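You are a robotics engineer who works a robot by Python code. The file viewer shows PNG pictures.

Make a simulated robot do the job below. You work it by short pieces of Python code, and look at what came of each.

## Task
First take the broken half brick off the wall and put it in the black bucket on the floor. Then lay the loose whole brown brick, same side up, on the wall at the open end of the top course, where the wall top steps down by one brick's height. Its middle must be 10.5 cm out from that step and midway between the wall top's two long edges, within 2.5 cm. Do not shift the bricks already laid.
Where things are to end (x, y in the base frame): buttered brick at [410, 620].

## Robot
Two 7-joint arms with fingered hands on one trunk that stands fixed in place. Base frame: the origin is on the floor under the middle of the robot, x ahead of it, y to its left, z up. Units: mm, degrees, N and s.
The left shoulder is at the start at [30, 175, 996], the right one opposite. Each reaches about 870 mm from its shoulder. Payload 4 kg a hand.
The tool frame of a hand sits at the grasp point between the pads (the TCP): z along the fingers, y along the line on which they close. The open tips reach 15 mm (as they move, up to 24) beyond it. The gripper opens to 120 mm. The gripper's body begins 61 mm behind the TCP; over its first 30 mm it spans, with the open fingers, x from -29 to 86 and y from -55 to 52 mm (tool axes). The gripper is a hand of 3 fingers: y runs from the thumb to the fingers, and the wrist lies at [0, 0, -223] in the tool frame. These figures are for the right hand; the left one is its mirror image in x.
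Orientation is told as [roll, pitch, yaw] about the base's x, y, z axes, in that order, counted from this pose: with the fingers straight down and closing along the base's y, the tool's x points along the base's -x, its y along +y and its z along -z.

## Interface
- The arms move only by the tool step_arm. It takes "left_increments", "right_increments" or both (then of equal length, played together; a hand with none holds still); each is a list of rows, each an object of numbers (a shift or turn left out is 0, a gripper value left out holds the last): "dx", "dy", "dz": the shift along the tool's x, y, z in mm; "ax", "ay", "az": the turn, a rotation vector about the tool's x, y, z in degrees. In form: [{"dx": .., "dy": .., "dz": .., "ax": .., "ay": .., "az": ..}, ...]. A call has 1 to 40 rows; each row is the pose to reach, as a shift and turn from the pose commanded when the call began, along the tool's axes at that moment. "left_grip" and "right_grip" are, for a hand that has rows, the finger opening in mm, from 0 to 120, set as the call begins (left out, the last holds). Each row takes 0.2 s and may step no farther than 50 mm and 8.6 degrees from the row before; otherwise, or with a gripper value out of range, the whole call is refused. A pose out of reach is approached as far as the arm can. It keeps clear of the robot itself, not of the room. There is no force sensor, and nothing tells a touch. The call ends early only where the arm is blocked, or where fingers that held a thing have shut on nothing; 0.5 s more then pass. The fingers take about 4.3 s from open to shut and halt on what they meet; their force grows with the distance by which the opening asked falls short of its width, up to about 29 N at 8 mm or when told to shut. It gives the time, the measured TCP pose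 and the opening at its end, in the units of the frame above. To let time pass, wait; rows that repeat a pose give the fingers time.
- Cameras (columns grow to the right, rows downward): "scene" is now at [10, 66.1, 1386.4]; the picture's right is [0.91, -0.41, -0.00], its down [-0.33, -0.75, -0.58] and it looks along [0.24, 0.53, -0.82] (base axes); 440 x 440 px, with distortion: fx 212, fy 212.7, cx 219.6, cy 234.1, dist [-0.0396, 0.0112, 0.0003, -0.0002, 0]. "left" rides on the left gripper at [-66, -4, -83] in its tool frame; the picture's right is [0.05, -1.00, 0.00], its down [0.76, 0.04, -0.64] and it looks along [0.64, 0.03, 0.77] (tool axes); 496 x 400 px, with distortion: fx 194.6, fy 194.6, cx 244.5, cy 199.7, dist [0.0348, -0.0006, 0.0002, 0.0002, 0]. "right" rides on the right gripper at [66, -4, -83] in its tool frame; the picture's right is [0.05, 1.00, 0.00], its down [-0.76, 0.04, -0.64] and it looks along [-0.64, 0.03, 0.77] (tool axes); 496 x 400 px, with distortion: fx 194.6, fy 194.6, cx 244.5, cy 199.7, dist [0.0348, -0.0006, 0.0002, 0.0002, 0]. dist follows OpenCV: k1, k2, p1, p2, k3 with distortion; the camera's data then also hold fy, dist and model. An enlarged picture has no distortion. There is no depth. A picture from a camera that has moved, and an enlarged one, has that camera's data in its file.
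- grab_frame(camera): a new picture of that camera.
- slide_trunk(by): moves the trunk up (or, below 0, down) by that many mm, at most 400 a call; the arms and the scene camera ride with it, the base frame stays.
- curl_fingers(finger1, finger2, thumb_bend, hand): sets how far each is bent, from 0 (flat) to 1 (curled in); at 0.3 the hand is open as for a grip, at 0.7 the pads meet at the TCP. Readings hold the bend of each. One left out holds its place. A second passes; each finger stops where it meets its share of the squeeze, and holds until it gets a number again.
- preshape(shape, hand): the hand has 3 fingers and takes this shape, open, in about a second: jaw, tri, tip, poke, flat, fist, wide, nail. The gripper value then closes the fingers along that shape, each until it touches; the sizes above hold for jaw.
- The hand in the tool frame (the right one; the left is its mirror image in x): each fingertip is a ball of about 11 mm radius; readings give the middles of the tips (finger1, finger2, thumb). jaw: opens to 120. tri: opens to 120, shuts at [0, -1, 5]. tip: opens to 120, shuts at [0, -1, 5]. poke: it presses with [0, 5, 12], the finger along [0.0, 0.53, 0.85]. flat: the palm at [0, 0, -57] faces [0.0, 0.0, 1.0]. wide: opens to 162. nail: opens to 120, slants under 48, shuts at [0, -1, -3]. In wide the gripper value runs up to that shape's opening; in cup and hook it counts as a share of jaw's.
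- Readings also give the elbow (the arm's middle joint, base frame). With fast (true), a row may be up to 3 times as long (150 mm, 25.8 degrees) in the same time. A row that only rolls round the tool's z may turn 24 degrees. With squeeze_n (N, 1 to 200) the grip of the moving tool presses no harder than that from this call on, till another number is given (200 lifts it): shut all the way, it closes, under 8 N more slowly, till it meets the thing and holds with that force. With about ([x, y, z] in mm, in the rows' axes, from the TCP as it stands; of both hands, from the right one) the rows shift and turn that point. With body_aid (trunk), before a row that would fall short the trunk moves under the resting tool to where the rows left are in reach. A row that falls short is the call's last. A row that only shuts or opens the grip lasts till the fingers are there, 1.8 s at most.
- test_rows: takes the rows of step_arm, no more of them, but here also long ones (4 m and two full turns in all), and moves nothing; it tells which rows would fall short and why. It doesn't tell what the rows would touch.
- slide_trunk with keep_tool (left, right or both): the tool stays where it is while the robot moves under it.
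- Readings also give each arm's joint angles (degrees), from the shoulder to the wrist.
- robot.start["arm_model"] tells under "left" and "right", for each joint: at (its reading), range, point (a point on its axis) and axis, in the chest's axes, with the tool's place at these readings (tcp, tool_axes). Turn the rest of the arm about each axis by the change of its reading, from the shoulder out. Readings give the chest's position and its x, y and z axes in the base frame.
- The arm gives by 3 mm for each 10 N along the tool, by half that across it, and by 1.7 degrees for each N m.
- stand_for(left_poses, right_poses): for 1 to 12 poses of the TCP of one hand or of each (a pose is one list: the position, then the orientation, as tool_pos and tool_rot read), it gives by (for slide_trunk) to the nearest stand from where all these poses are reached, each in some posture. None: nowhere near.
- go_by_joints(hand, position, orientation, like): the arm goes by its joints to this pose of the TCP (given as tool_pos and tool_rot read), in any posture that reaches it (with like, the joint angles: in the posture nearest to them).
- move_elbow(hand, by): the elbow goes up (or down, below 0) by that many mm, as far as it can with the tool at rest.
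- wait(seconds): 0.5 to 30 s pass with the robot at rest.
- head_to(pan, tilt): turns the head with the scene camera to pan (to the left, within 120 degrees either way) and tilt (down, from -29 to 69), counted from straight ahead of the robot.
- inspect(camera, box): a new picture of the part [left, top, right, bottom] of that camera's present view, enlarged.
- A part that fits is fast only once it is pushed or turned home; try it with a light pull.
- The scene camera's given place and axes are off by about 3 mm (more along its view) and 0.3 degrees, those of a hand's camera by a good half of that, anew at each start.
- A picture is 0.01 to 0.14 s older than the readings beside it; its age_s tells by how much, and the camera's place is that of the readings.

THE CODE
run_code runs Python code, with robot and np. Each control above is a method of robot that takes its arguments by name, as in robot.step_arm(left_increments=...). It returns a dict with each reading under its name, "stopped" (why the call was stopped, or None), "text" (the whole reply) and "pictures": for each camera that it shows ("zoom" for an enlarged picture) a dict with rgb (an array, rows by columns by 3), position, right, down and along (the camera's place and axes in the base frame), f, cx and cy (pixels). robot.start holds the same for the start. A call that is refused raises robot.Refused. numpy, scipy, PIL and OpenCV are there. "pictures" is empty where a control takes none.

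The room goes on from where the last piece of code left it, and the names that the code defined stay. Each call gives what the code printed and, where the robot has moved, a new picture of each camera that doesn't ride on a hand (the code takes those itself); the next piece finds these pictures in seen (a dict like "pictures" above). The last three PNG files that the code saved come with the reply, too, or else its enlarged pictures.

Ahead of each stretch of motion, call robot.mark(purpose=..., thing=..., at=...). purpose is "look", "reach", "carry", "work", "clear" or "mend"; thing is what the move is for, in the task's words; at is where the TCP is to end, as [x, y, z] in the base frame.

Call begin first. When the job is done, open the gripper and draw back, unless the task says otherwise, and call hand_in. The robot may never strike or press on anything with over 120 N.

Request:
begin()

```text
The code runs in /workdir/runs/start0.
time: 0.0
left_tool_pos: [368.2, 403.4, 751.3]
left_tool_rot: [-0.1, 0.0, 0.0]
left_grip_width: 120.0
left_shape: jaw
left_bend: [0.3, 0.3, 0.3]
left_fingertips: [[-14.8, 70.9, 4.8], [15.0, 71.0, 5.0], [0.2, -71.8, 2.5]]
left_joint angles: [14.3, 29.8, -23.4, 114.1, -11.3, 27.3, 65.8]
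left_elbow: [210.8, 325.5, 1233.0]
right_tool_pos: [447.4, 10.5, 813.5]
right_tool_rot: [0.0, 0.0, 0.0]
right_grip_width: 120.1
right_shape: jaw
right_bend: [0.3, 0.3, 0.3]
right_fingertips: [[15.1, 70.1, 5.9], [-15.8, 70.0, 5.6], [0.0, -72.1, 2.5]]
right_joint angles: [-24.4, 44.6, -0.2, 102.2, -26.2, 44.8, -45.2]
right_elbow: [266.0, -144.9, 1229.6]
trunk travel left (down, up): [-57.0, 483.0]
chest position: [-0.3, -0.3, 995.6]
chest axes: [[1.0, 0.0, -0.0004], [0.0, 1.0, 0.0], [0.0004, 0.0, 1.0]]
head pan, tilt: [65.9, 54.8]
at 0 s; pictures: scene
```

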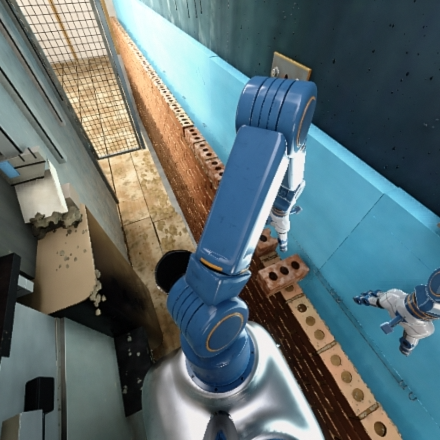

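```python
from PIL import Image
import json
print(robot.start.keys())
print(robot.start['text'])
print(robot.start['arm_model'])
def save(p,name,s=2):
    im=Image.fromarray(np.asarray(p['rgb']).astype(np.uint8))
    im=im.resize((im.width*s,im.height*s),Image.LANCZOS); im.save(name)
P={}
for c in ['scene','left','right']:
    r=robot.grab_frame(camera=c)
    p=r['pictures'][c]; P[c]=p
    print(c,{k:v for k,v in p.items() if k!='rgb'})
    save(p,c+'.png')
```

```text
dict_keys(['stopped', 'text', 'time', 'left_tool_pos', 'left_tool_rot', 'left_grip_width', 'left_shape', 'left_bend', 'left_fingertips', 'left_joint angles', 'left_elbow', 'right_tool_pos', 'right_tool_rot', 'right_grip_width', 'right_shape', 'right_bend', 'right_fingertips', 'right_joint angles', 'right_elbow', 'trunk travel left (down, up)', 'chest position', 'chest axes', 'head pan, tilt', 'pictures', 'arm_model'])
time: 0.0
left_tool_pos: [368.2, 403.4, 751.3]
left_tool_rot: [-0.1, 0.0, 0.0]
left_grip_width: 120.0
left_shape: jaw
left_bend: [0.3, 0.3, 0.3]
left_fingertips: [[-14.8, 70.9, 4.8], [15.0, 71.0, 5.0], [0.2, -71.8, 2.5]]
left_joint angles: [14.3, 29.8, -23.4, 114.1, -11.3, 27.3, 65.8]
left_elbow: [210.8, 325.5, 1233.0]
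right_tool_pos: [447.4, 10.5, 813.5]
right_tool_rot: [0.0, 0.0, 0.0]
right_grip_width: 120.1
right_shape: jaw
right_bend: [0.3, 0.3, 0.3]
right_fingertips: [[15.1, 70.1, 5.9], [-15.8, 70.0, 5.6], [0.0, -72.1, 2.5]]
right_joint angles: [-24.4, 44.6, -0.2, 102.2, -26.2, 44.8, -45.2]
right_elbow: [266.0, -144.9, 1229.6]
trunk travel left (down, up): [-57.0, 483.0]
chest position: [-0.3, -0.3, 995.6]
chest axes: [[1.0, 0.0, -0.0004], [0.0, 1.0, 0.0], [0.0004, 0.0, 1.0]]
head pan, tilt: [65.9, 54.8]
{'left': {'at': [14.33, 29.75, -23.41, 114.06, -11.34, 27.34, 65.8], 'range': [[-129.0, 129.0], [-84.0, 118.0], [-147.0, 147.0], [2.0, 147.0], [-164.0, 164.0], [-115.0, 115.0], [-172.0, 172.0]], 'point': [[29.7, 120.1, -150.1], [29.6, 175.0, 0.2], [77.6, 216.2, 77.5], [213.8, 326.5, 235.1], [280.7, 364.3, 164.0], [368.3, 403.7, -21.5], [368.4, 403.7, -91.5]], 'axis': [[-0.0004, 0.3429, 0.9394], [-0.2473, 0.9102, -0.3323], [-0.4805, -0.413, -0.7736], [-0.5613, 0.8226, -0.0905], [-0.4193, -0.1884, 0.8881], [-0.41, 0.9121, -0.0001], [-0.0005, -0.0001, 1.0]], 'slides': [False, False, False, False, False, False, False], 'tcp': [368.4, 403.7, -244.1], 'tool_axes': [[-1.0, 0.0, -0.0005], [0.0, 1.0, 0.0001], [0.0005, 0.0001, -1.0]]}, 'right': {'at': [-24.39, 44.58, -0.16, 102.24, -26.16, 44.79, -45.15], 'range': [[-129.0, 129.0], [-84.0, 118.0], [-147.0, 147.0], [2.0, 147.0], [-164.0, 164.0], [-115.0, 115.0], [-172.0, 172.0]], 'point': [[29.7, -120.2, -150.1], [29.6, -175.1, 0.2], [93.4, -172.3, 76.9], [265.7, -147.2, 235.9], [342.3, -93.4, 188.9], [446.7, 10.4, 40.8], [446.7, 10.4, -29.2]], 'axis': [[0.0004, 0.3429, -0.9394], [-0.4131, 0.8555, 0.3122], [0.639, 0.028, 0.7687], [-0.4112, 0.857, 0.3106], [0.4998, 0.497, -0.7094], [-0.7052, 0.709, -0.0001], [0.0004, 0.0002, -1.0]], 'slides':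 [False, False, False, False, False, False, False], 'tcp': [446.8, 10.4, -181.8], 'tool_axes': [[-1.0, 0.0, -0.0004], [0.0, 1.0, 0.0002], [0.0004, 0.0002, -1.0]]}}
scene {'position': array([  10. ,   66.1, 1386.4]), 'right': array([ 9.128e-01, -4.084e-01, -3.000e-04]), 'down': array([-0.3339, -0.7457, -0.5766]), 'along': array([ 0.2353,  0.5264, -0.817 ]), 'f': 212.0, 'cx': 219.6, 'cy': 234.1, 'fy': 212.7, 'dist': array([-0.0396,  0.0112,  0.0003, -0.0002,  0.    ]), 'model': 'radial', 'age_s': 0.113}
left {'position': array([435.4, 399.6, 833.2]), 'right': array([-0.0543, -0.9985, -0.0018]), 'down': array([-0.7639,  0.0404,  0.644 ]), 'along': array([-0.643 ,  0.0363, -0.765 ]), 'f': 194.6, 'cx': 244.5, 'cy': 199.7, 'fy': 194.6, 'dist': array([ 0.0348, -0.0006,  0.0002,  0.0002,  0.    ]), 'model': 'radial', 'age_s': 0.097}
right {'position': array([381.1,   7. , 897.1]), 'right': array([-0.0545,  0.9985,  0.0016]), 'down': array([0.7644, 0.0407, 0.6435]), 'along': array([ 0.6424,  0.0363, -0.7655]), 'f': 194.6, 'cx': 244.5, 'cy': 199.7, 'fy': 194.6, 'dist': array([ 0.0348, -0.0006,  0.0002,  0.0002,  0.    ]), 'model': 'radial', 'age_s': 0.097}
at 0 s; pictures: scene.png, left.png, right.png
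```

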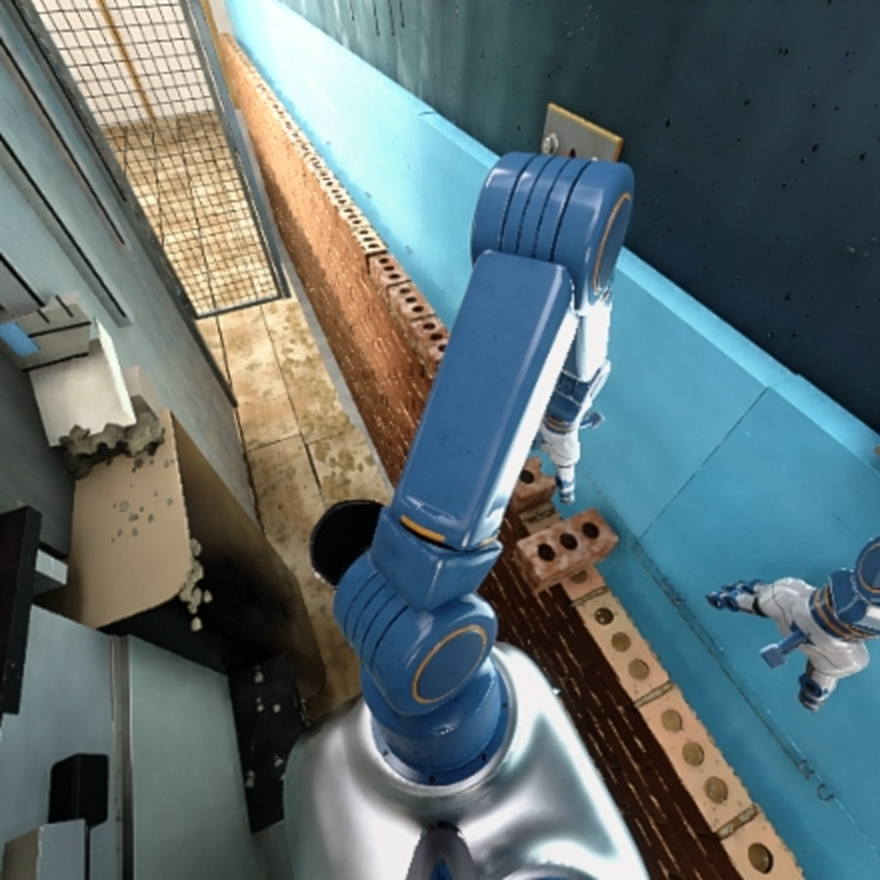

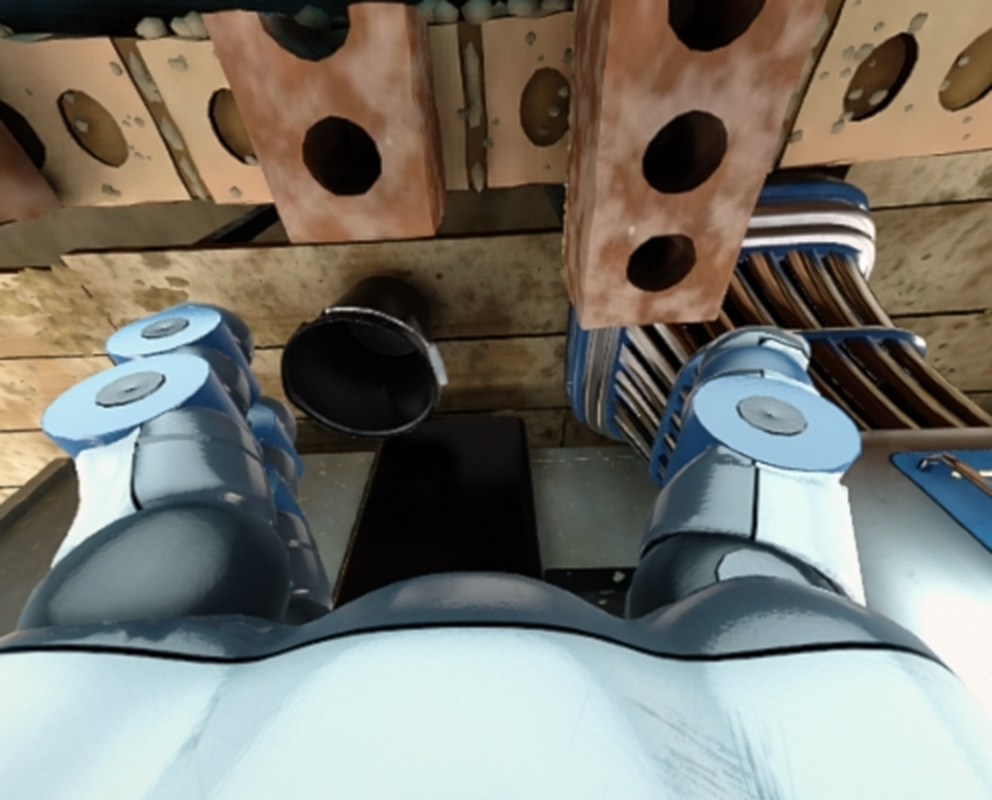

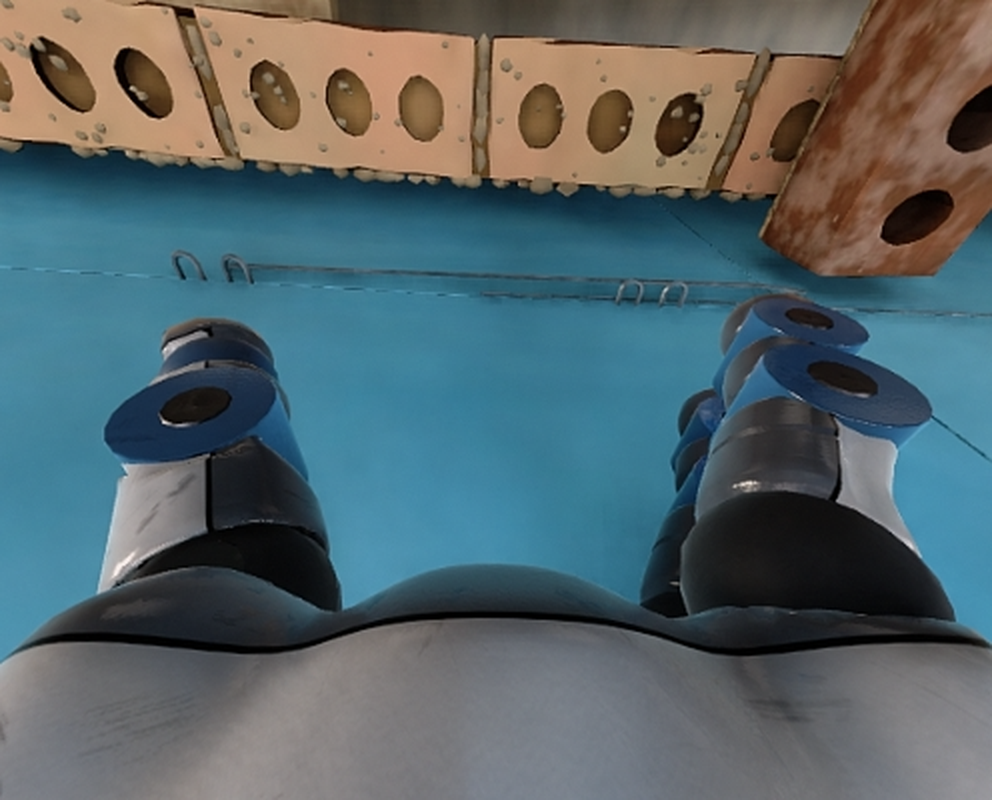

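```python
import cv2
Z={}
def zoom(c,box,name):
    r=robot.inspect(camera=c,box=box); p=r['pictures']['zoom']; Z[name]=p
    print(name,p['rgb'].shape,{k:v for k,v in p.items() if k!='rgb'})
    save(p,name+'.png',2 if p['rgb'].shape[1]<600 else 1); return p
zoom('scene',[230,205,330,305],'s1')
zoom('scene',[160,100,260,200],'s2')
zoom('scene',[130,220,230,320],'s3')
```

```text
s1 (440, 440, 3) {'position': array([  10. ,   66.1, 1386.4]), 'right': array([ 9.128e-01, -4.084e-01, -3.000e-04]), 'down': array([-0.3339, -0.7457, -0.5766]), 'along': array([ 0.2353,  0.5264, -0.817 ]), 'f': 918.0, 'cx': -45.1, 'cy': 128.4, 'age_s': 0.113}
s2 (440, 440, 3) {'position': array([  10. ,   66.1, 1386.4]), 'right': array([ 9.128e-01, -4.084e-01, -3.000e-04]), 'down': array([-0.3339, -0.7457, -0.5766]), 'along': array([ 0.2353,  0.5264, -0.817 ]), 'f': 914.8, 'cx': 262.0, 'cy': 586.8, 'age_s': 0.113}
s3 (440, 440, 3) {'position': array([  10. ,   66.1, 1386.4]), 'right': array([ 9.128e-01, -4.084e-01, -3.000e-04]), 'down': array([-0.3339, -0.7457, -0.5766]), 'along': array([ 0.2353,  0.5264, -0.817 ]), 'f': 922.0, 'cx': 394.2, 'cy': 62.4, 'age_s': 0.113}
at 0 s; pictures: s1.png, s2.png, s3.png
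```

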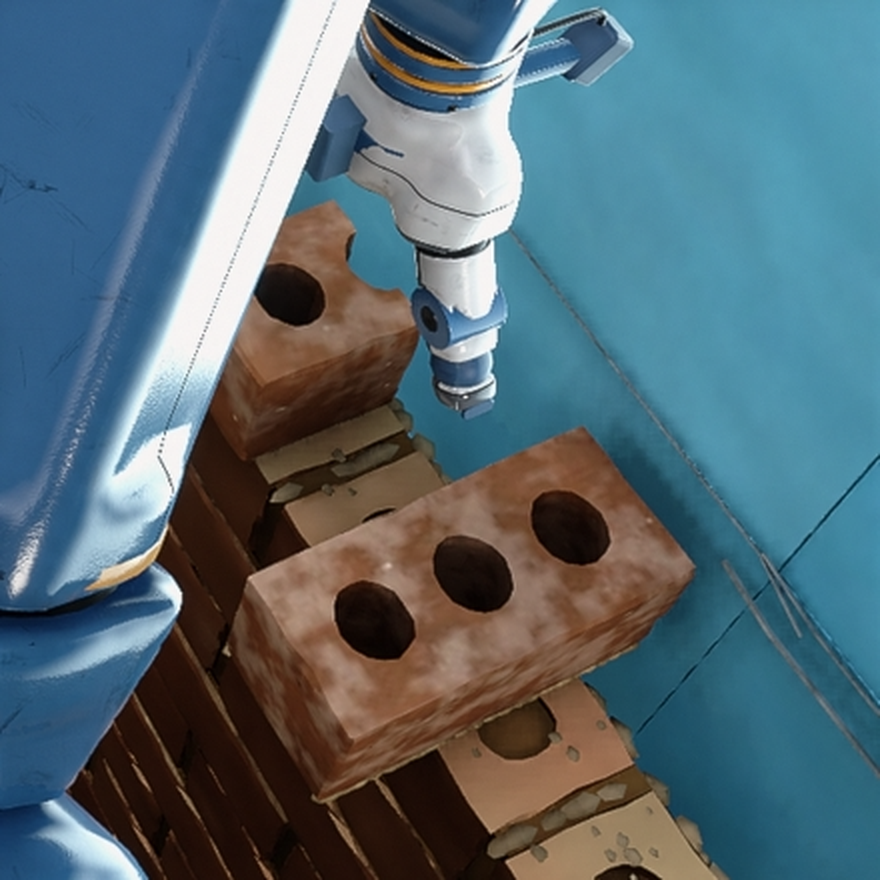

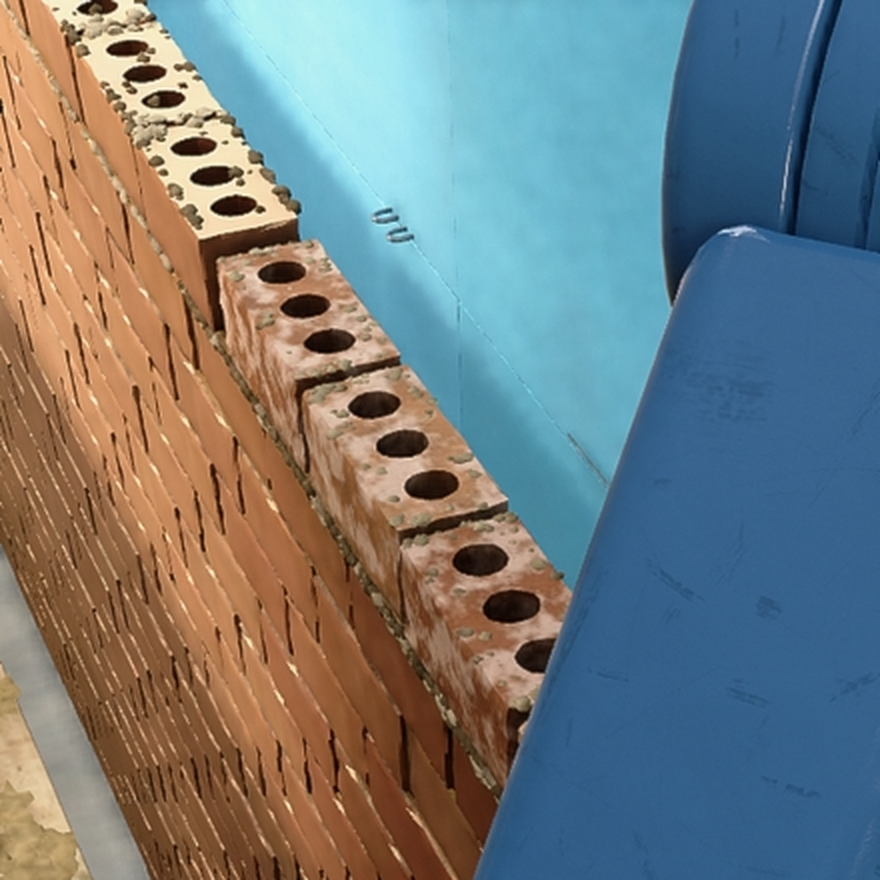

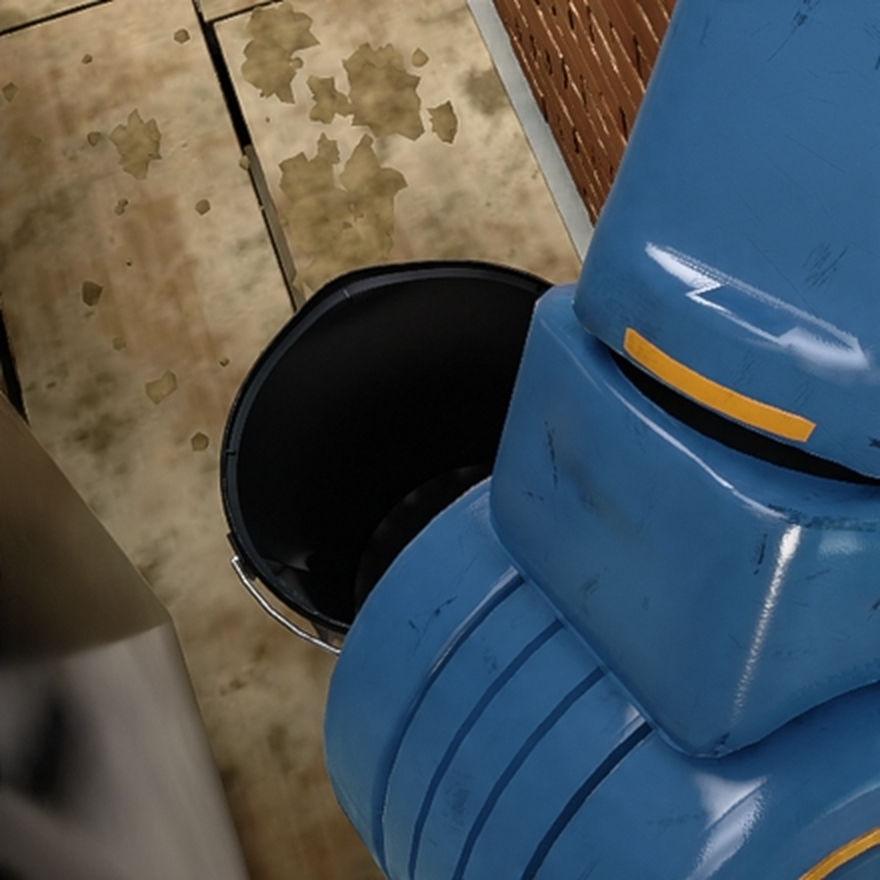

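```python
zoom('left',[90,0,240,130],'l1')
zoom('left',[270,0,440,180],'l2')
zoom('left',[120,120,240,240],'l3')
```

```text
l1 (394, 496, 3) {'position': array([435.4, 399.6, 833.2]), 'right': array([-0.0543, -0.9985, -0.0018]), 'down': array([-0.7639,  0.0404,  0.644 ]), 'along': array([-0.643 ,  0.0363, -0.765 ]), 'f': 613.0, 'cx': 492.5, 'cy': 608.7, 'age_s': 0.097}
l2 (394, 496, 3) {'position': array([435.4, 399.6, 833.2]), 'right': array([-0.0543, -0.9985, -0.0018]), 'down': array([-0.7639,  0.0404,  0.644 ]), 'along': array([-0.643 ,  0.0363, -0.765 ]), 'f': 440.7, 'cx': 5.8, 'cy': 437.3, 'age_s': 0.097}
l3 (394, 496, 3) {'position': array([435.4, 399.6, 833.2]), 'right': array([-0.0543, -0.9985, -0.0018]), 'down': array([-0.7639,  0.0404,  0.644 ]), 'along': array([-0.643 ,  0.0363, -0.765 ]), 'f': 642.2, 'cx': 457.9, 'cy': 261.5, 'age_s': 0.097}
at 0 s; pictures: l1.png, l2.png, l3.png
```

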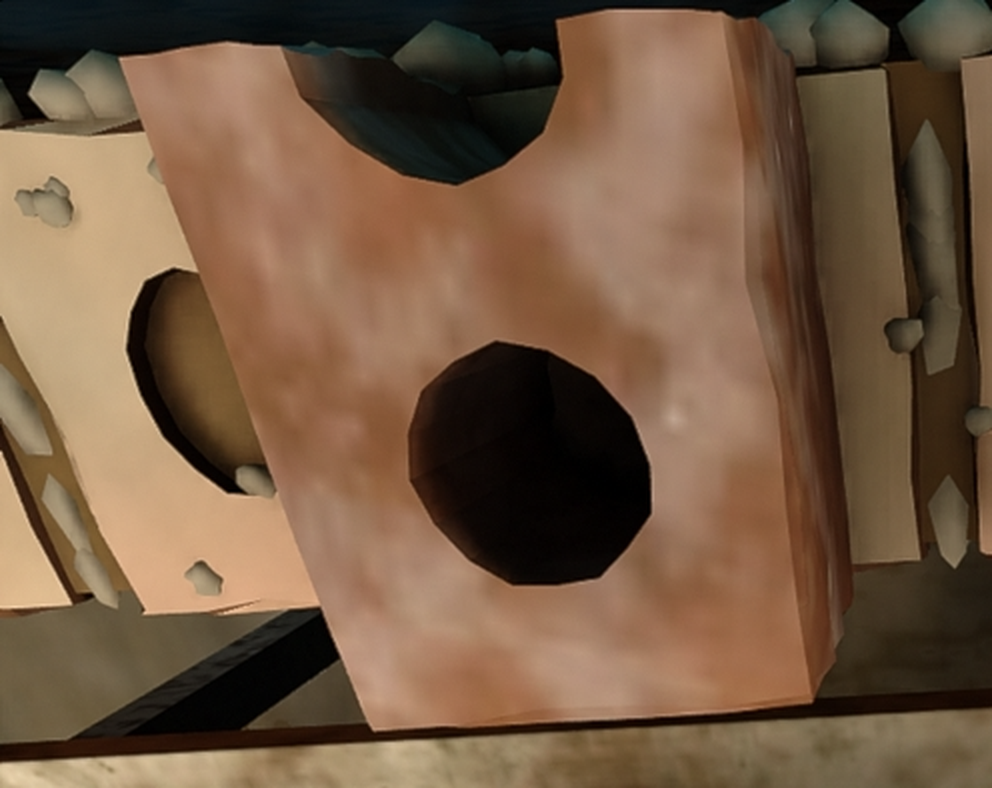

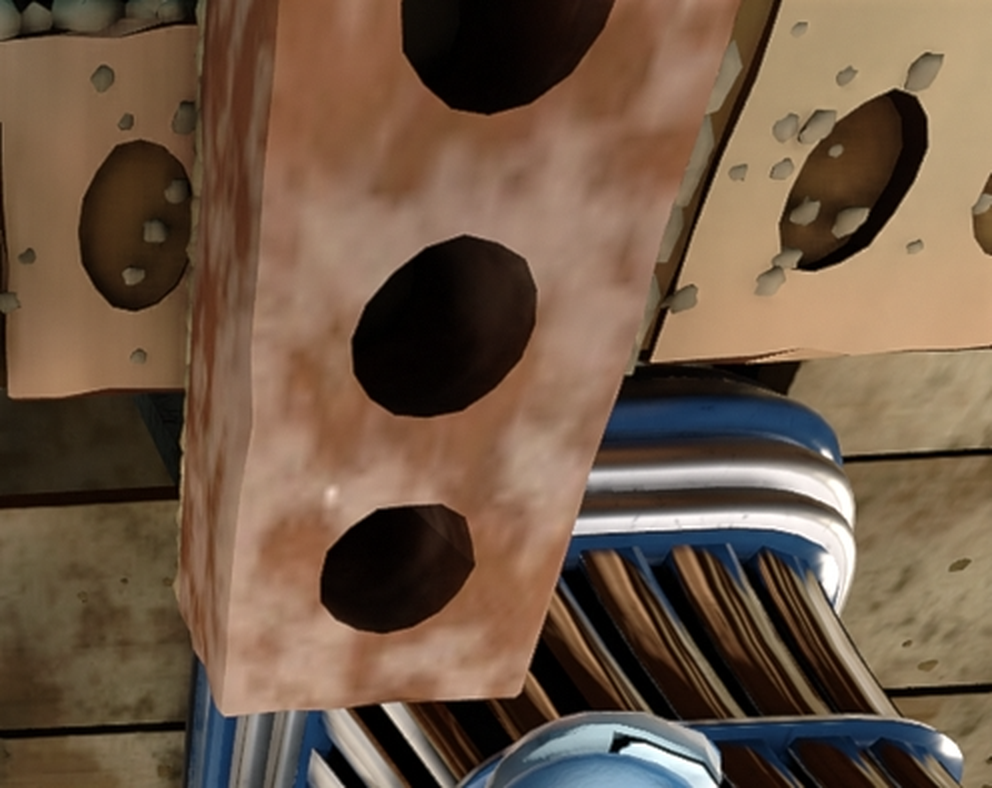

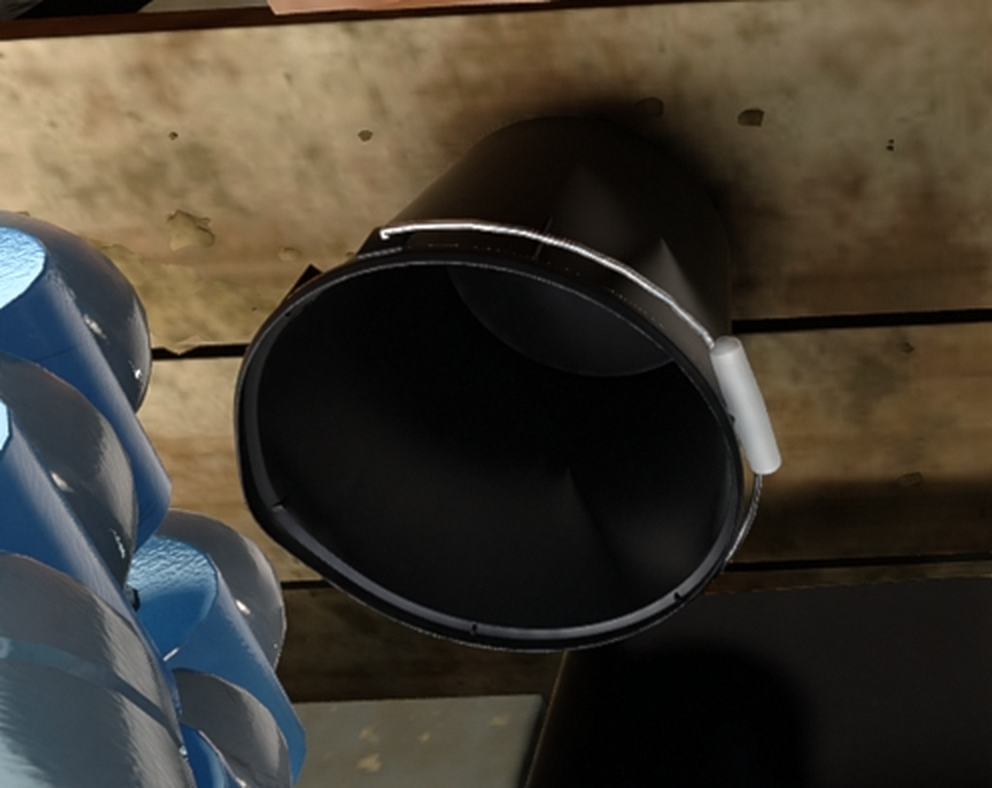

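```python
np.set_printoptions(precision=1,suppress=True)
def ray(p,u,v,s=2):
    u=(u+.5)/s-.5; v=(v+.5)/s-.5
    if 'dist' in p and p['dist'] is not None:
        K=np.array([[p['f'],0,p['cx']],[0,p.get('fy',p['f']),p['cy']],[0,0,1.]])
        x,y=cv2.undistortPoints(np.array([[[u,v]]],float),K,np.array(p['dist'],float))[0,0]
    else:
        x=(u-p['cx'])/p['f']; y=(v-p['cy'])/p['f']
    d=np.array(p['right'])*x+np.array(p['down'])*y+np.array(p['along'])
    return np.array(p['position'],float),d/np.linalg.norm(d)
def tri(*rs):
    A=np.zeros((3,3));b=np.zeros(3)
    for o,d in rs:
        M=np.eye(3)-np.outer(d,d);A+=M;b+=M@o
    X=np.linalg.solve(A,b)
    return X,[round(float(np.linalg.norm(np.cross(X-o,d))),1) for o,d in rs]
def onz(r,z):
    o,d=r; return o+d*(z-o[2])/d[2]
def proj(p,X,s=2):
    q=np.array(X,float)-p['position']; x=q@p['right']/(q@p['along']); y=q@p['down']/(q@p['along'])
    if 'dist' in p:
        k1,k2,p1,p2,k3=p['dist']; r2=x*x+y*y; k=1+k1*r2+k2*r2*r2
        x,y=x*k+2*p1*x*y+p2*(r2+2*x*x),y*k+p1*(r2+2*y*y)+2*p2*x*y
    return np.array([(x*p['f']+p['cx']+.5)*s-.5,(y*p.get('fy',p['f'])+p['cy']+.5)*s-.5])
print('half hole',tri(ray(Z['s1'],290,294),ray(Z['l1'],530,464)))
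print('half near right corner',tri(ray(Z['s1'],264,388),ray(Z['l1'],812,700)))
print('half far left',tri(ray(Z['s1'],332,200),ray(Z['l1'],120,57)))
print('half far right',tri(ray(Z['s1'],418,325),ray(Z['l1'],724,12)))
print('whole near hole',tri(ray(Z['s1'],374,620),ray(Z['l2'],397,568)))
print('whole mid hole',tri(ray(Z['s1'],473,573),ray(Z['l2'],445,326)))
print('whole near left',tri(ray(Z['s1'],249,577),ray(Z['l2'],222,716)))
print('whole near right',tri(ray(Z['s1'],352,741),ray(Z['l2'],522,696)))
print('whole far hole',tri(ray(Z['s1'],570,527),ray(P['right'],917,217)))
print('wall joint near',tri(ray(Z['s1'],283,505),ray(Z['l2'],8,398)))
print('wall joint near2',tri(ray(Z['s1'],268,483),ray(Z['l1'],920,560)))
print('wall joint far',tri(ray(Z['s1'],405,428),ray(Z['l1'],885,68)))
zoom('left',[0,0,130,130],'l4')
zoom('right',[340,0,496,160],'r1')
```

```text
half hole (array([405.5, 473.7, 600.8]), [2.5, 2.5])
half near right corner (array([365.6, 432.9, 596.6]), [3.6, 3.6])
half far left (array([455.2, 513.8, 605.7]), [2.0, 2.0])
half far right (array([457.3, 432.9, 595.1]), [2.8, 2.8])
whole near hole (array([344.3, 300.8, 602.9]), [3.3, 3.3])
whole mid hole (array([399.3, 302. , 601.7]), [3.4, 3.4])
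whole near left (array([302.9, 342.7, 604.5]), [3.3, 3.3])
whole near right (array([304.3, 255.9, 603. ]), [3.4, 3.4])
whole far hole (array([448. , 296.3, 613.8]), [2.4, 2.4])
wall joint near (array([372.5, 401.9, 518.6]), [3.6, 3.6])
wall joint near2 (array([372. , 415.9, 519.4]), [3.3, 3.3])
wall joint far (array([455.6, 414.7, 520. ]), [4.0, 4.0])
l4 (394, 496, 3) {'position': array([435.4, 399.6, 833.2]), 'right': array([-0.1, -1. , -0. ]), 'down': array([-0.8,  0. ,  0.6]), 'along': array([-0.6,  0. , -0.8]), 'f': 613.4, 'cx': 775.0, 'cy': 603.4, 'age_s': 0.097}
r1 (394, 496, 3) {'position': array([381.1,   7. , 897.1]), 'right': array([-0.1,  1. ,  0. ]), 'down': array([0.8, 0. , 0.6]), 'along': array([ 0.6,  0. , -0.8]), 'f': 497.4, 'cx': -132.7, 'cy': 490.7, 'age_s': 0.097}
at 0 s; pictures: l4.png, r1.png
```

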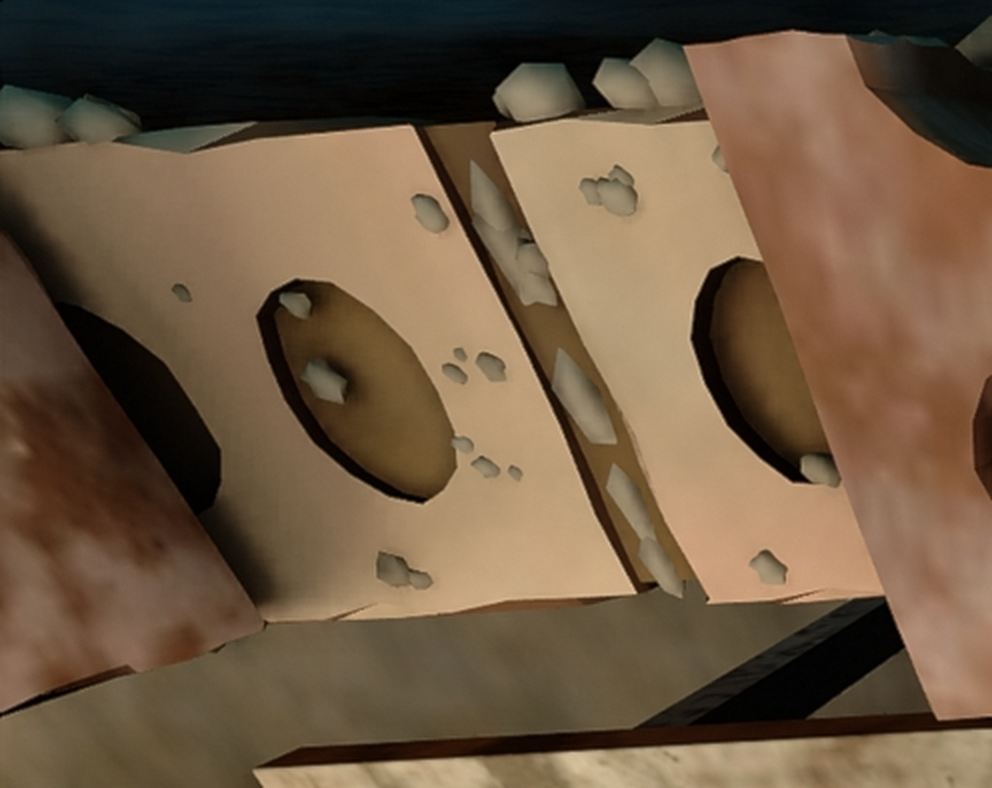

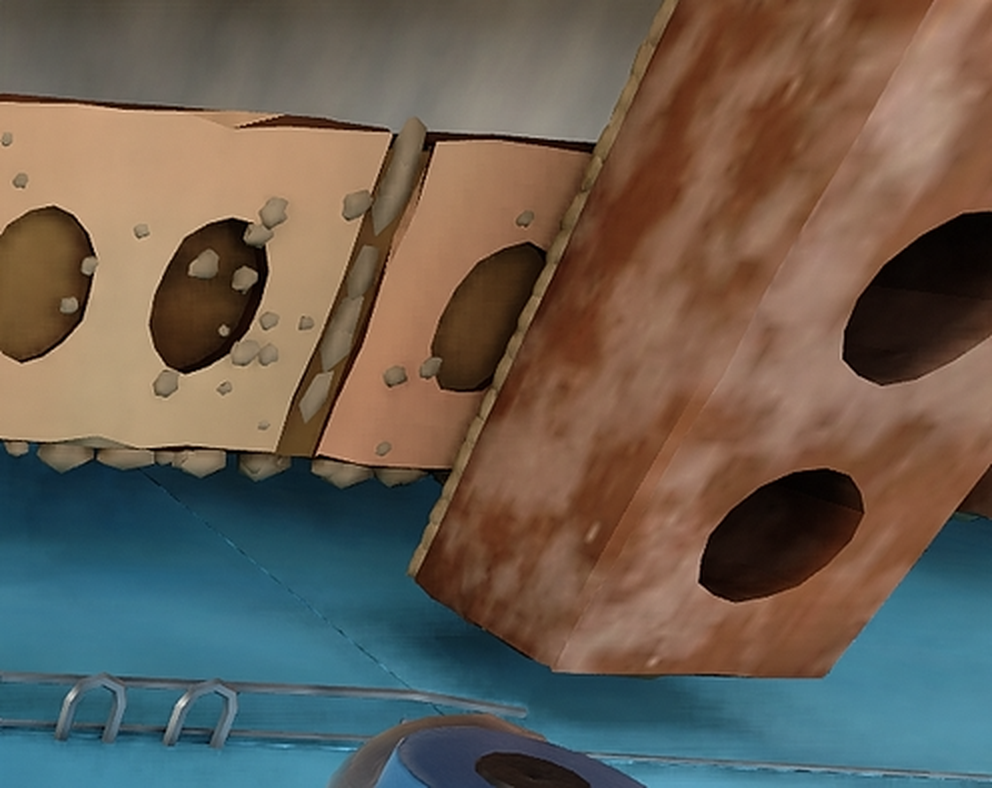

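```python
print('mid hole L/R',tri(ray(Z['l2'],445,326),ray(Z['r1'],935,298)))
print('wall hole L/R',tri(ray(Z['l2'],854,180),ray(Z['r1'],210,295)))
print('wall pebble L/R',tri(ray(Z['l2'],681,298),ray(Z['r1'],357,204)))
print('wall pebble2 L/R',tri(ray(Z['l2'],914,246),ray(Z['r1'],141,231)))
print('wall pebble3 L/R',tri(ray(Z['l2'],799,28),ray(Z['r1'],263,425)))
print('wall pebble4 L/R',tri(ray(Z['l2'],738,172),ray(Z['r1'],306,322)))
print('wall corner L/R',tri(ray(Z['l2'],650,361),ray(Z['r1'],390,133)))
for zt in [596,602,608]:
    print('z',zt)
    print(' half L',[onz(ray(Z['l1'],*q),zt)[:2] for q in [(120,57),(724,12),(812,700),(372,730),(530,464)]])
    print(' half S',[onz(ray(Z['s1'],*q),zt)[:2] for q in [(332,200),(418,325),(264,388),(290,294)]])
    print(' whole L',[onz(ray(Z['l2'],*q),zt)[:2] for q in [(222,716),(522,696),(276,0),(741,0),(397,568),(445,326)]])
    print(' whole S',[onz(ray(Z['s1'],*q),zt)[:2] for q in [(249,577),(352,741),(584,427),(695,568),(374,620),(473,573),(570,527)]])
    print(' whole R',[onz(ray(Z['r1'],*q),zt)[:2] for q in [(828,677),(555,670),(935,0),(781,535)]])
for zw in [520,528,535]:
    print('zw',zw,[onz(ray(Z['l4'],*q),zw)[:2] for q in [(265,622),(0,230),(413,125),(636,592),(707,600),(492,133)]])
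# bucket
rimL=[(237,400),(250,345),(300,290),(400,252),(480,255),(570,283),(660,335),(720,410),(745,490),(730,555),(680,610),(600,645),(530,650),(450,635),(350,598),(270,540),(243,480)]
rimS=[(552,285),(500,267),(430,260),(360,268),(320,288),(275,340),(235,400),(220,470),(228,530),(270,585),(340,630)]
def circ(pts):
    pts=np.array(pts)[:,:2];A=np.c_[2*pts,np.ones(len(pts))];s=np.linalg.lstsq(A,(pts**2).sum(1),rcond=None)[0]
    r=np.sqrt(s[2]+s[0]**2+s[1]**2);return s[:2],round(r,1),round(float(np.std(np.linalg.norm(pts-s[:2],axis=1))),1)
for z in [180,220,250,280,310,340]:
    print(z,circ([onz(ray(Z['l3'],*q),z) for q in rimL]),circ([onz(ray(Z['s3'],*q),z) for q in rimS]))
print('bottom',circ([onz(ray(Z['l3'],*q),5) for q in [(450,270),(470,315),(520,355),(590,376),(660,367)]]))
print('bottom',circ([onz(ray(Z['s3'],*q),5) for q in [(355,600),(365,545),(400,500),(440,475),(490,463)]]))
```

```text
mid hole L/R (array([395.2, 304.4, 601. ]), [1.6, 1.6])
wall hole L/R (array([410.7, 161. , 512.6]), [1.5, 1.5])
wall pebble L/R (array([385. , 197.7, 512.4]), [0.7, 0.7])
wall pebble2 L/R (array([394.8, 134.1, 512.1]), [0.4, 0.4])
wall pebble3 L/R (array([444.9, 192.8, 512.5]), [0.4, 0.4])
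wall pebble4 L/R (array([415.2, 194.8, 512.7]), [0.6, 0.6])
wall corner L/R (array([368.3, 200. , 512.1]), [0.6, 0.6])
z 596
 half L [array([455.9, 521. ]), array([455.8, 435.2]), array([363.9, 436.3]), array([362.9, 520.5]), array([404.1, 477.8])]
 half S [array([460.4, 517. ]), array([458.2, 430. ]), array([366.8, 429.6]), array([408.2, 473.5])]
 whole L [array([296. , 343.4]), array([298.1, 254.3]), array([452.1, 348.5]), array([447.3, 259.6]), array([339.4, 300.5]), array([396. , 302.2])]
 whole S [array([307.7, 342.8]), array([309.3, 255.1]), array([499.8, 345.4]), array([501.6, 261.1]), array([349.5, 300.4]), array([404.8, 301.6]), array([460.7, 302.8])]
 whole R [array([490.2, 358.2]), array([492.6, 270.9]), array([342.8, 265.4]), array([450.2, 312.4])]
z 602
 half L [array([455.4, 517.9]), array([455.2, 434.3]), array([365.7, 435.4]), array([364.7, 517.4]), array([404.9, 475.8])]
 half S [array([457. , 513.6]), array([454.8, 427.2]), array([364.1, 426.8]), array([405.1, 470.4])]
 whole L [array([299.6, 344.9]), array([301.6, 257.9]), array([451.7, 349.8]), array([447. , 263.2]), array([341.9, 303. ]), array([397. , 304.7])]
 whole S [array([305.4, 340.7]), array([307. , 253.7]), array([496.1, 343.3]), array([497.9, 259.6]), array([346.9, 298.6]), array([401.8, 299.8]), array([457.3, 301. ])]
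 whole R [array([488. , 351.2]), array([490.4, 265.6]), array([343.6, 260.3]), array([448.8, 306.3])]
z 608
 half L [array([454.9, 514.9]), array([454.7, 433.4]), array([367.5, 434.5]), array([366.6, 514.3]), array([405.7, 473.8])]
 half S [array([453.6, 510.2]), array([451.4, 424.5]), array([361.4, 424.1]), array([402.1, 467.3])]
 whole L [array([303.1, 346.3]), array([305. , 261.6]), array([451.3, 351.1]), array([446.7, 266.7]), array([344.3, 305.5]), array([398. , 307.1])]
 whole S [array([303.2, 338.6]), array([304.8, 252.2]), array([492.4, 341.2]), array([494.1, 258.1]), array([344.3, 296.8]), array([398.8, 298. ]), array([453.9, 299.3])]
 whole R [array([485.9, 344.2]), array([488.2, 260.3]), array([344.3, 255.1]), array([447.5, 300.2])]
zw 520 [array([370.5, 710.7]), array([443.8, 710.4]), array([454.5, 617.5]), array([372.2, 618.8]), array([369.6, 602.9]), array([452.6, 603.1])]
zw 528 [array([372.2, 702.8]), array([443.6, 702.5]), array([454., 612.]), array([373.8, 613.2]), array([371.3, 597.7]), array([452.1, 597.9])]
zw 535 [array([373.6, 695.8]), array([443.4, 695.5]), array([453.6, 607.1]), array([375.2, 608.3]), array([372.7, 593.2]), array([451.8, 593.3])]
180 (array([-60.1, 702. ]), np.float64(161.0), 2.9) (array([ 10.1, 702.4]), np.float64(147.4), 3.2)
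220 (array([-29.7, 683.4]), np.float64(151.2), 2.8) (array([ 10.1, 681.3]), np.float64(142.6), 3.1)
250 (array([ -7. , 669.6]), np.float64(143.8), 2.6) (array([ 10.1, 665.5]), np.float64(138.9), 3.0)
280 (array([ 15.8, 655.7]), np.float64(136.4), 2.5) (array([ 10.1, 649.7]), np.float64(135.2), 2.9)
310 (array([ 38.5, 641.8]), np.float64(129.0), 2.4) (array([ 10.1, 633.9]), np.float64(131.6), 2.9)
340 (array([ 61.3, 627.9]), np.float64(121.6), 2.2) (array([ 10.1, 618. ]), np.float64(127.9), 2.8)
bottom (array([ -4.5, 666.4]), np.float64(97.5), 1.2)
bottom (array([ 11.6, 657.2]), np.float64(98.8), 0.5)
at 0 s; pictures: none, as the robot has not moved
```

```python
zoom('scene',[345,262,440,357],'s4')
print(proj(Z['s1'],[435.4,399.6,833.2]),proj(Z['s4'],P['right']['position']))
from scipy.spatial.transform import Rotation as Rot
R0=np.diag([-1.,1,-1])
def RofE(e): return Rot.from_euler('xyz',e,degrees=True).as_matrix()@R0
def EofR(R): return Rot.from_matrix(R@R0.T).as_euler('xyz',degrees=True)
for roll in [0,10,20,30,40]:
  for y in [630,657]:
    for z in range(180,360,10):
        r=robot.stand_for(left_poses=[[10,y,z,roll,0,0]])
        if r.get('by') is not None:
            print(roll,y,z,r['text']);break
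    else: print(roll,y,'none',r)
```

```text
s4 (440, 440, 3) {'position': array([  10. ,   66.1, 1386.4]), 'right': array([ 0.9, -0.4, -0. ]), 'down': array([-0.3, -0.7, -0.6]), 'along': array([ 0.2,  0.5, -0.8]), 'f': 922.0, 'cx': -553.3, 'cy': -116.9, 'age_s': 0.113}
[546.9  76.2] [362.  584.8]
0 630 none {'stopped': None, 'text': 'by: None', 'by': None, 'pictures': {}}
0 657 none {'stopped': None, 'text': 'by: None', 'by': None, 'pictures': {}}
10 630 330 by: 0.0
10 657 none {'stopped': None, 'text': 'by: None', 'by': None, 'pictures': {}}
20 630 310 by: 0.0
20 657 330 by: 0.0
30 630 300 by: 0.0
30 657 320 by: 0.0
40 630 300 by: 0.0
40 657 320 by: 0.0
at 0 s; pictures: scene, s4.png
```

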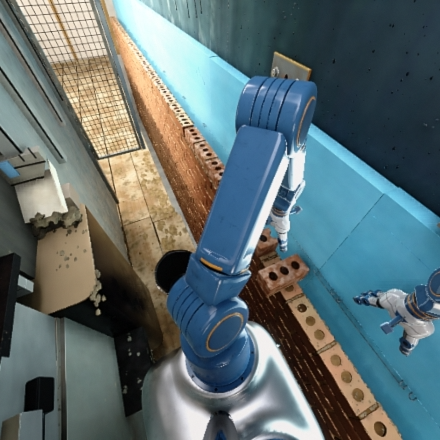

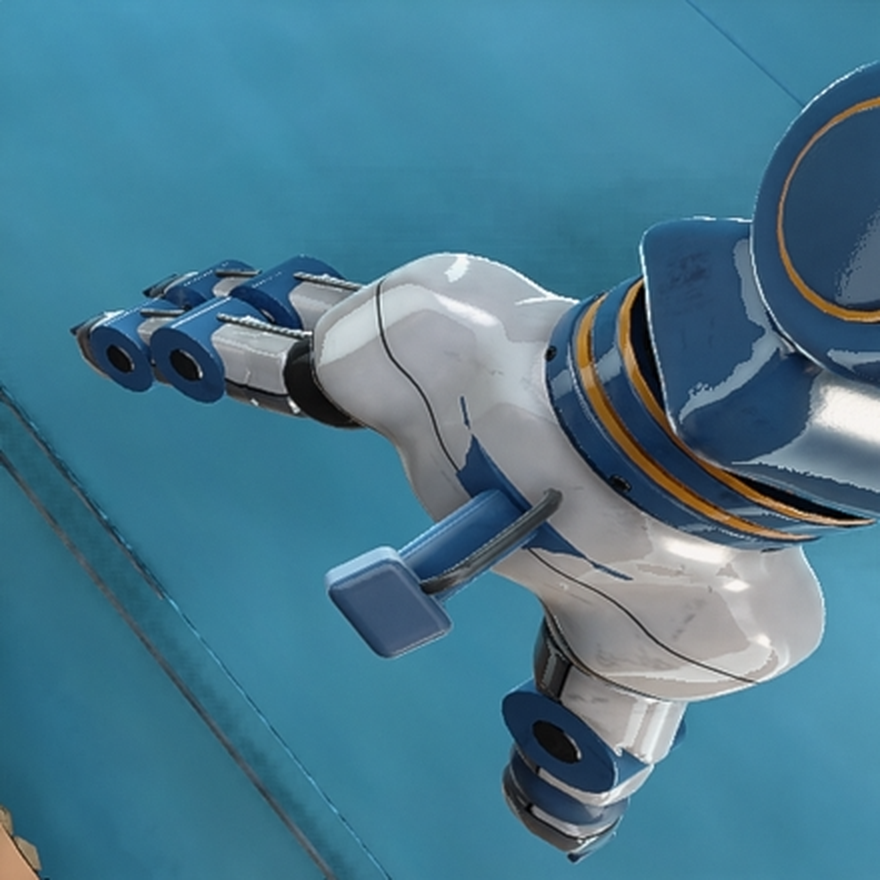

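```python
AM=robot.start['arm_model']['left']
q0=np.array(AM['at']);PT=np.array(AM['point']);AX=np.array(AM['axis']);AX/=np.linalg.norm(AX,axis=1)[:,None]
RNG=np.array(AM['range'])
def fk(q,cz=995.6):
    R=np.eye(3);t=np.zeros(3);pts=[]
    for i in range(7):
        pts.append(R@PT[i]+t)
        Ri=Rot.from_rotvec(AX[i]*np.radians(q[i]-q0[i])).as_matrix()
        t=t+R@(PT[i]-Ri@PT[i]);R=R@Ri
    c=np.array([-.3,-.3,cz])
    return R@np.array(AM['tcp'])+t+c,R@np.array(AM['tool_axes']).T,np.array(pts)+c
print(fk(q0))
S=dict(robot.start)
def row(p0,Ra,p,R):
    d=Ra.T@(np.array(p,float)-p0);a=Rot.from_matrix(Ra.T@R).as_rotvec(degrees=True)
    return dict(zip(['dx','dy','dz','ax','ay','az'],[float(v) for v in np.r_[d,a]]))
p0=np.array(S['left_tool_pos']);Ra=RofE(S['left_tool_rot'])
for pose in [[10,657,300,0,0,0],[10,657,260,20,0,0],[10,657,240,30,0,0],[10,640,230,25,0,0],[10,640,230,25,0,90],[10,640,230,25,0,-90],[10,640,280,25,0,0],[10,640,100,25,0,0]]:
    R=Rot.from_euler('x',pose[3],degrees=True).as_matrix()@RofE([0,0,pose[5]])
    r=robot.test_rows(left_increments=[row(p0,Ra,[100,620,700],RofE([0,0,pose[5]])),row(p0,Ra,pose[:3],R)])
    print(pose,r['text'])
```

```text
(array([368.1, 403.4, 751.5]), array([[-1.,  0.,  0.],
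       [ 0.,  1.,  0.],
       [-0.,  0., -1.]]), array([[  29.4,  119.8,  845.5],
       [  29.3,  174.7,  995.8],
       [  77.3,  215.9, 1073.1],
       [ 213.5,  326.2, 1230.7],
       [ 280.4,  364. , 1159.6],
       [ 368. ,  403.4,  974.1],
       [ 368.1,  403.4,  904.1]]))
[10, 657, 300, 0, 0, 0] left hand would fall short: row 2 (row 2: the arm is stretched; short by 41.0 mm and 0.0 degrees; the last pose is in reach with the trunk moved by -50.0 mm; with body_aid the robot looks for a place from which the rows are in reach)
left fingertips at the last pose, as now bent (base frame): [[26.0, 729.0, 295.0], [-4.0, 729.0, 295.0], [11.0, 586.0, 297.0]]
[10, 657, 260, 20, 0, 0] left hand would fall short: row 2 (row 2: the arm is stretched; short by 26.0 mm and 1.0 degrees; the last pose is in reach with the trunk moved by -50.0 mm; with body_aid the robot looks for a place from which the rows are in reach)
left fingertips at the last pose, as now bent (base frame): [[26.0, 727.0, 280.0], [-4.0, 727.0, 280.0], [11.0, 592.0, 233.0]]
[10, 657, 240, 30, 0, 0] left hand would fall short: row 2 (row 2: joint 2 at its end (1 is at the shoulder); short by 35.0 mm and 2.0 degrees; the last pose is in reach with the trunk moved by -50.0 mm; with body_aid the robot looks for a place from which the rows are in reach)
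left fingertips at the last pose, as now bent (base frame): [[26.0, 722.0, 272.0], [-4.0, 722.0, 272.0], [11.0, 597.0, 202.0]]
[10, 640, 230, 25, 0, 0] left hand would fall short: row 2 (row 2: joint 2 at its end (1 is at the shoulder); short by 37.0 mm and 2.0 degrees; the last pose is in reach with the trunk moved by -50.0 mm; with body_aid the robot looks for a place from which the rows are in reach)
left fingertips at the last pose, as now bent (base frame): [[26.0, 708.0, 256.0], [-4.0, 708.0, 256.0], [11.0, 577.0, 197.0]]
[10, 640, 230, 25, 0, 90] left hand would fall short: row 2 (row 2: joint 2 at its end (1 is at the shoulder); short by 36.0 mm and 2.0 degrees; the last pose is in reach with the trunk moved by -50.0 mm; with body_aid the robot looks for a place from which the rows are in reach)
left fingertips at the last pose, as now bent (base frame): [[-60.0, 657.0, 232.0], [-60.0, 630.0, 219.0], [83.0, 643.0, 228.0]]
[10, 640, 230, 25, 0, -90] left hand would fall short: row 2 (row 2: joint 2 at its end (1 is at the shoulder); short by 36.0 mm and 2.0 degrees; the last pose is in reach with the trunk moved by -50.0 mm; with body_aid the robot looks for a place from which the rows are in reach)
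left fingertips at the last pose, as now bent (base frame): [[82.0, 630.0, 219.0], [82.0, 657.0, 232.0], [-61.0, 643.0, 228.0]]
[10, 640, 280, 25, 0, 0] every row is in reach
left fingertips at the last pose, as now bent (base frame): [[26.0, 708.0, 306.0], [-4.0, 708.0, 306.0], [11.0, 577.0, 247.0]]
[10, 640, 100, 25, 0, 0] left hand would fall short: row 2 (row 2: joint 2 at its end (1 is at the shoulder); short by 173.0 mm and 7.0 degrees; no clear posture reaches the last pose from here; with body_aid the robot looks for a place from which the rows are in reach)
left fingertips at the last pose, as now bent (base frame): [[26.0, 708.0, 126.0], [-4.0, 708.0, 126.0], [11.0, 578.0, 67.0]]
at 0 s; pictures: scene
```

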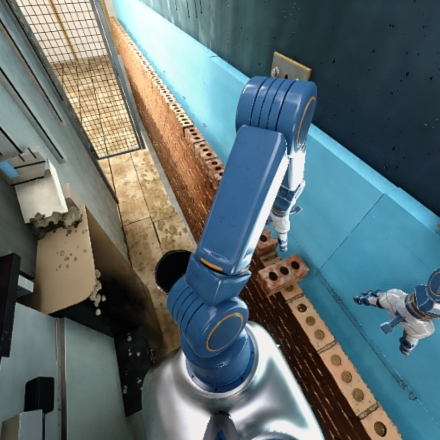

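```python
zoom('scene',[340,340,440,440],'s5')
zoom('right',[60,90,180,180],'r2')
for q in [(187,266),(236,268),(630,292),(675,292)]:
    print(q,[tri(ray(P['scene'],*s),ray(P['right'],*q)) for s in [(806,770),(826,792)]])
print('wire end',tri(ray(Z['s1'],725,562),ray(Z['r1'],527,712)))
for zt in [596,602]:
    print([onz(ray(Z['s2'],*q),zt) for q in [(218,260),(318,240),(297,380),(400,358),(398,531),(508,502),(402,545),(510,515),(508,708)]])
```

```text
s5 (440, 440, 3) {'position': array([  10. ,   66.1, 1386.4]), 'right': array([ 0.9, -0.4, -0. ]), 'down': array([-0.3, -0.7, -0.6]), 'along': array([ 0.2,  0.5, -0.8]), 'f': 882.8, 'cx': -511.7, 'cy': -446.6, 'age_s': 0.113}
r2 (394, 496, 3) {'position': array([381.1,   7. , 897.1]), 'right': array([-0.1,  1. ,  0. ]), 'down': array([0.8, 0. , 0.6]), 'along': array([ 0.6,  0. , -0.8]), 'f': 834.3, 'cx': 768.5, 'cy': 470.1, 'age_s': 0.097}
(187, 266) [(array([ 473.6, -154.8,  678.2]), [2.5, 2.5]), (array([ 500.9, -196. ,  631. ]), [4.5, 4.5])]
(236, 268) [(array([ 502.4, -168. ,  623.7]), [3.8, 3.8]), (array([ 534.7, -211.9,  566.9]), [12.9, 12.9])]
(630, 292) [(array([ 300.2,  -50. , 1000.4]), [33.9, 33.9]), (array([ 289.7,  -58.9, 1021.8]), [34.9, 34.9])]
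(675, 292) [(array([308.1, -55.6, 986.5]), [32.6, 32.6]), (array([ 299. ,  -65.8, 1005.5]), [33.4, 33.4])]
wire end (array([499.1, 251.3, 619.3]), [2.1, 2.1])
[array([ 382.4, 1511.9,  596. ]), array([ 467.9, 1507.8,  596. ]), array([ 382. , 1322.5,  596. ]), array([ 464.8, 1318.3,  596. ]), array([ 382.6, 1117. ,  596. ]), array([ 466.8, 1116.2,  596. ]), array([ 379.2, 1101. ,  596. ]), array([ 461.9, 1101.7,  596. ]), array([378.2, 915.4, 596. ])]
[array([ 379.6, 1500.9,  602. ]), array([ 464.4, 1496.9,  602. ]), array([ 379.2, 1313. ,  602. ]), array([ 461.4, 1308.7,  602. ]), array([ 379.7, 1109. ,  602. ]), array([ 463.3, 1108.2,  602. ]), array([ 376.4, 1093.2,  602. ]), array([ 458.5, 1093.8,  602. ]), array([375.4, 909. , 602. ])]
at 0 s; pictures: s5.png, r2.png
```

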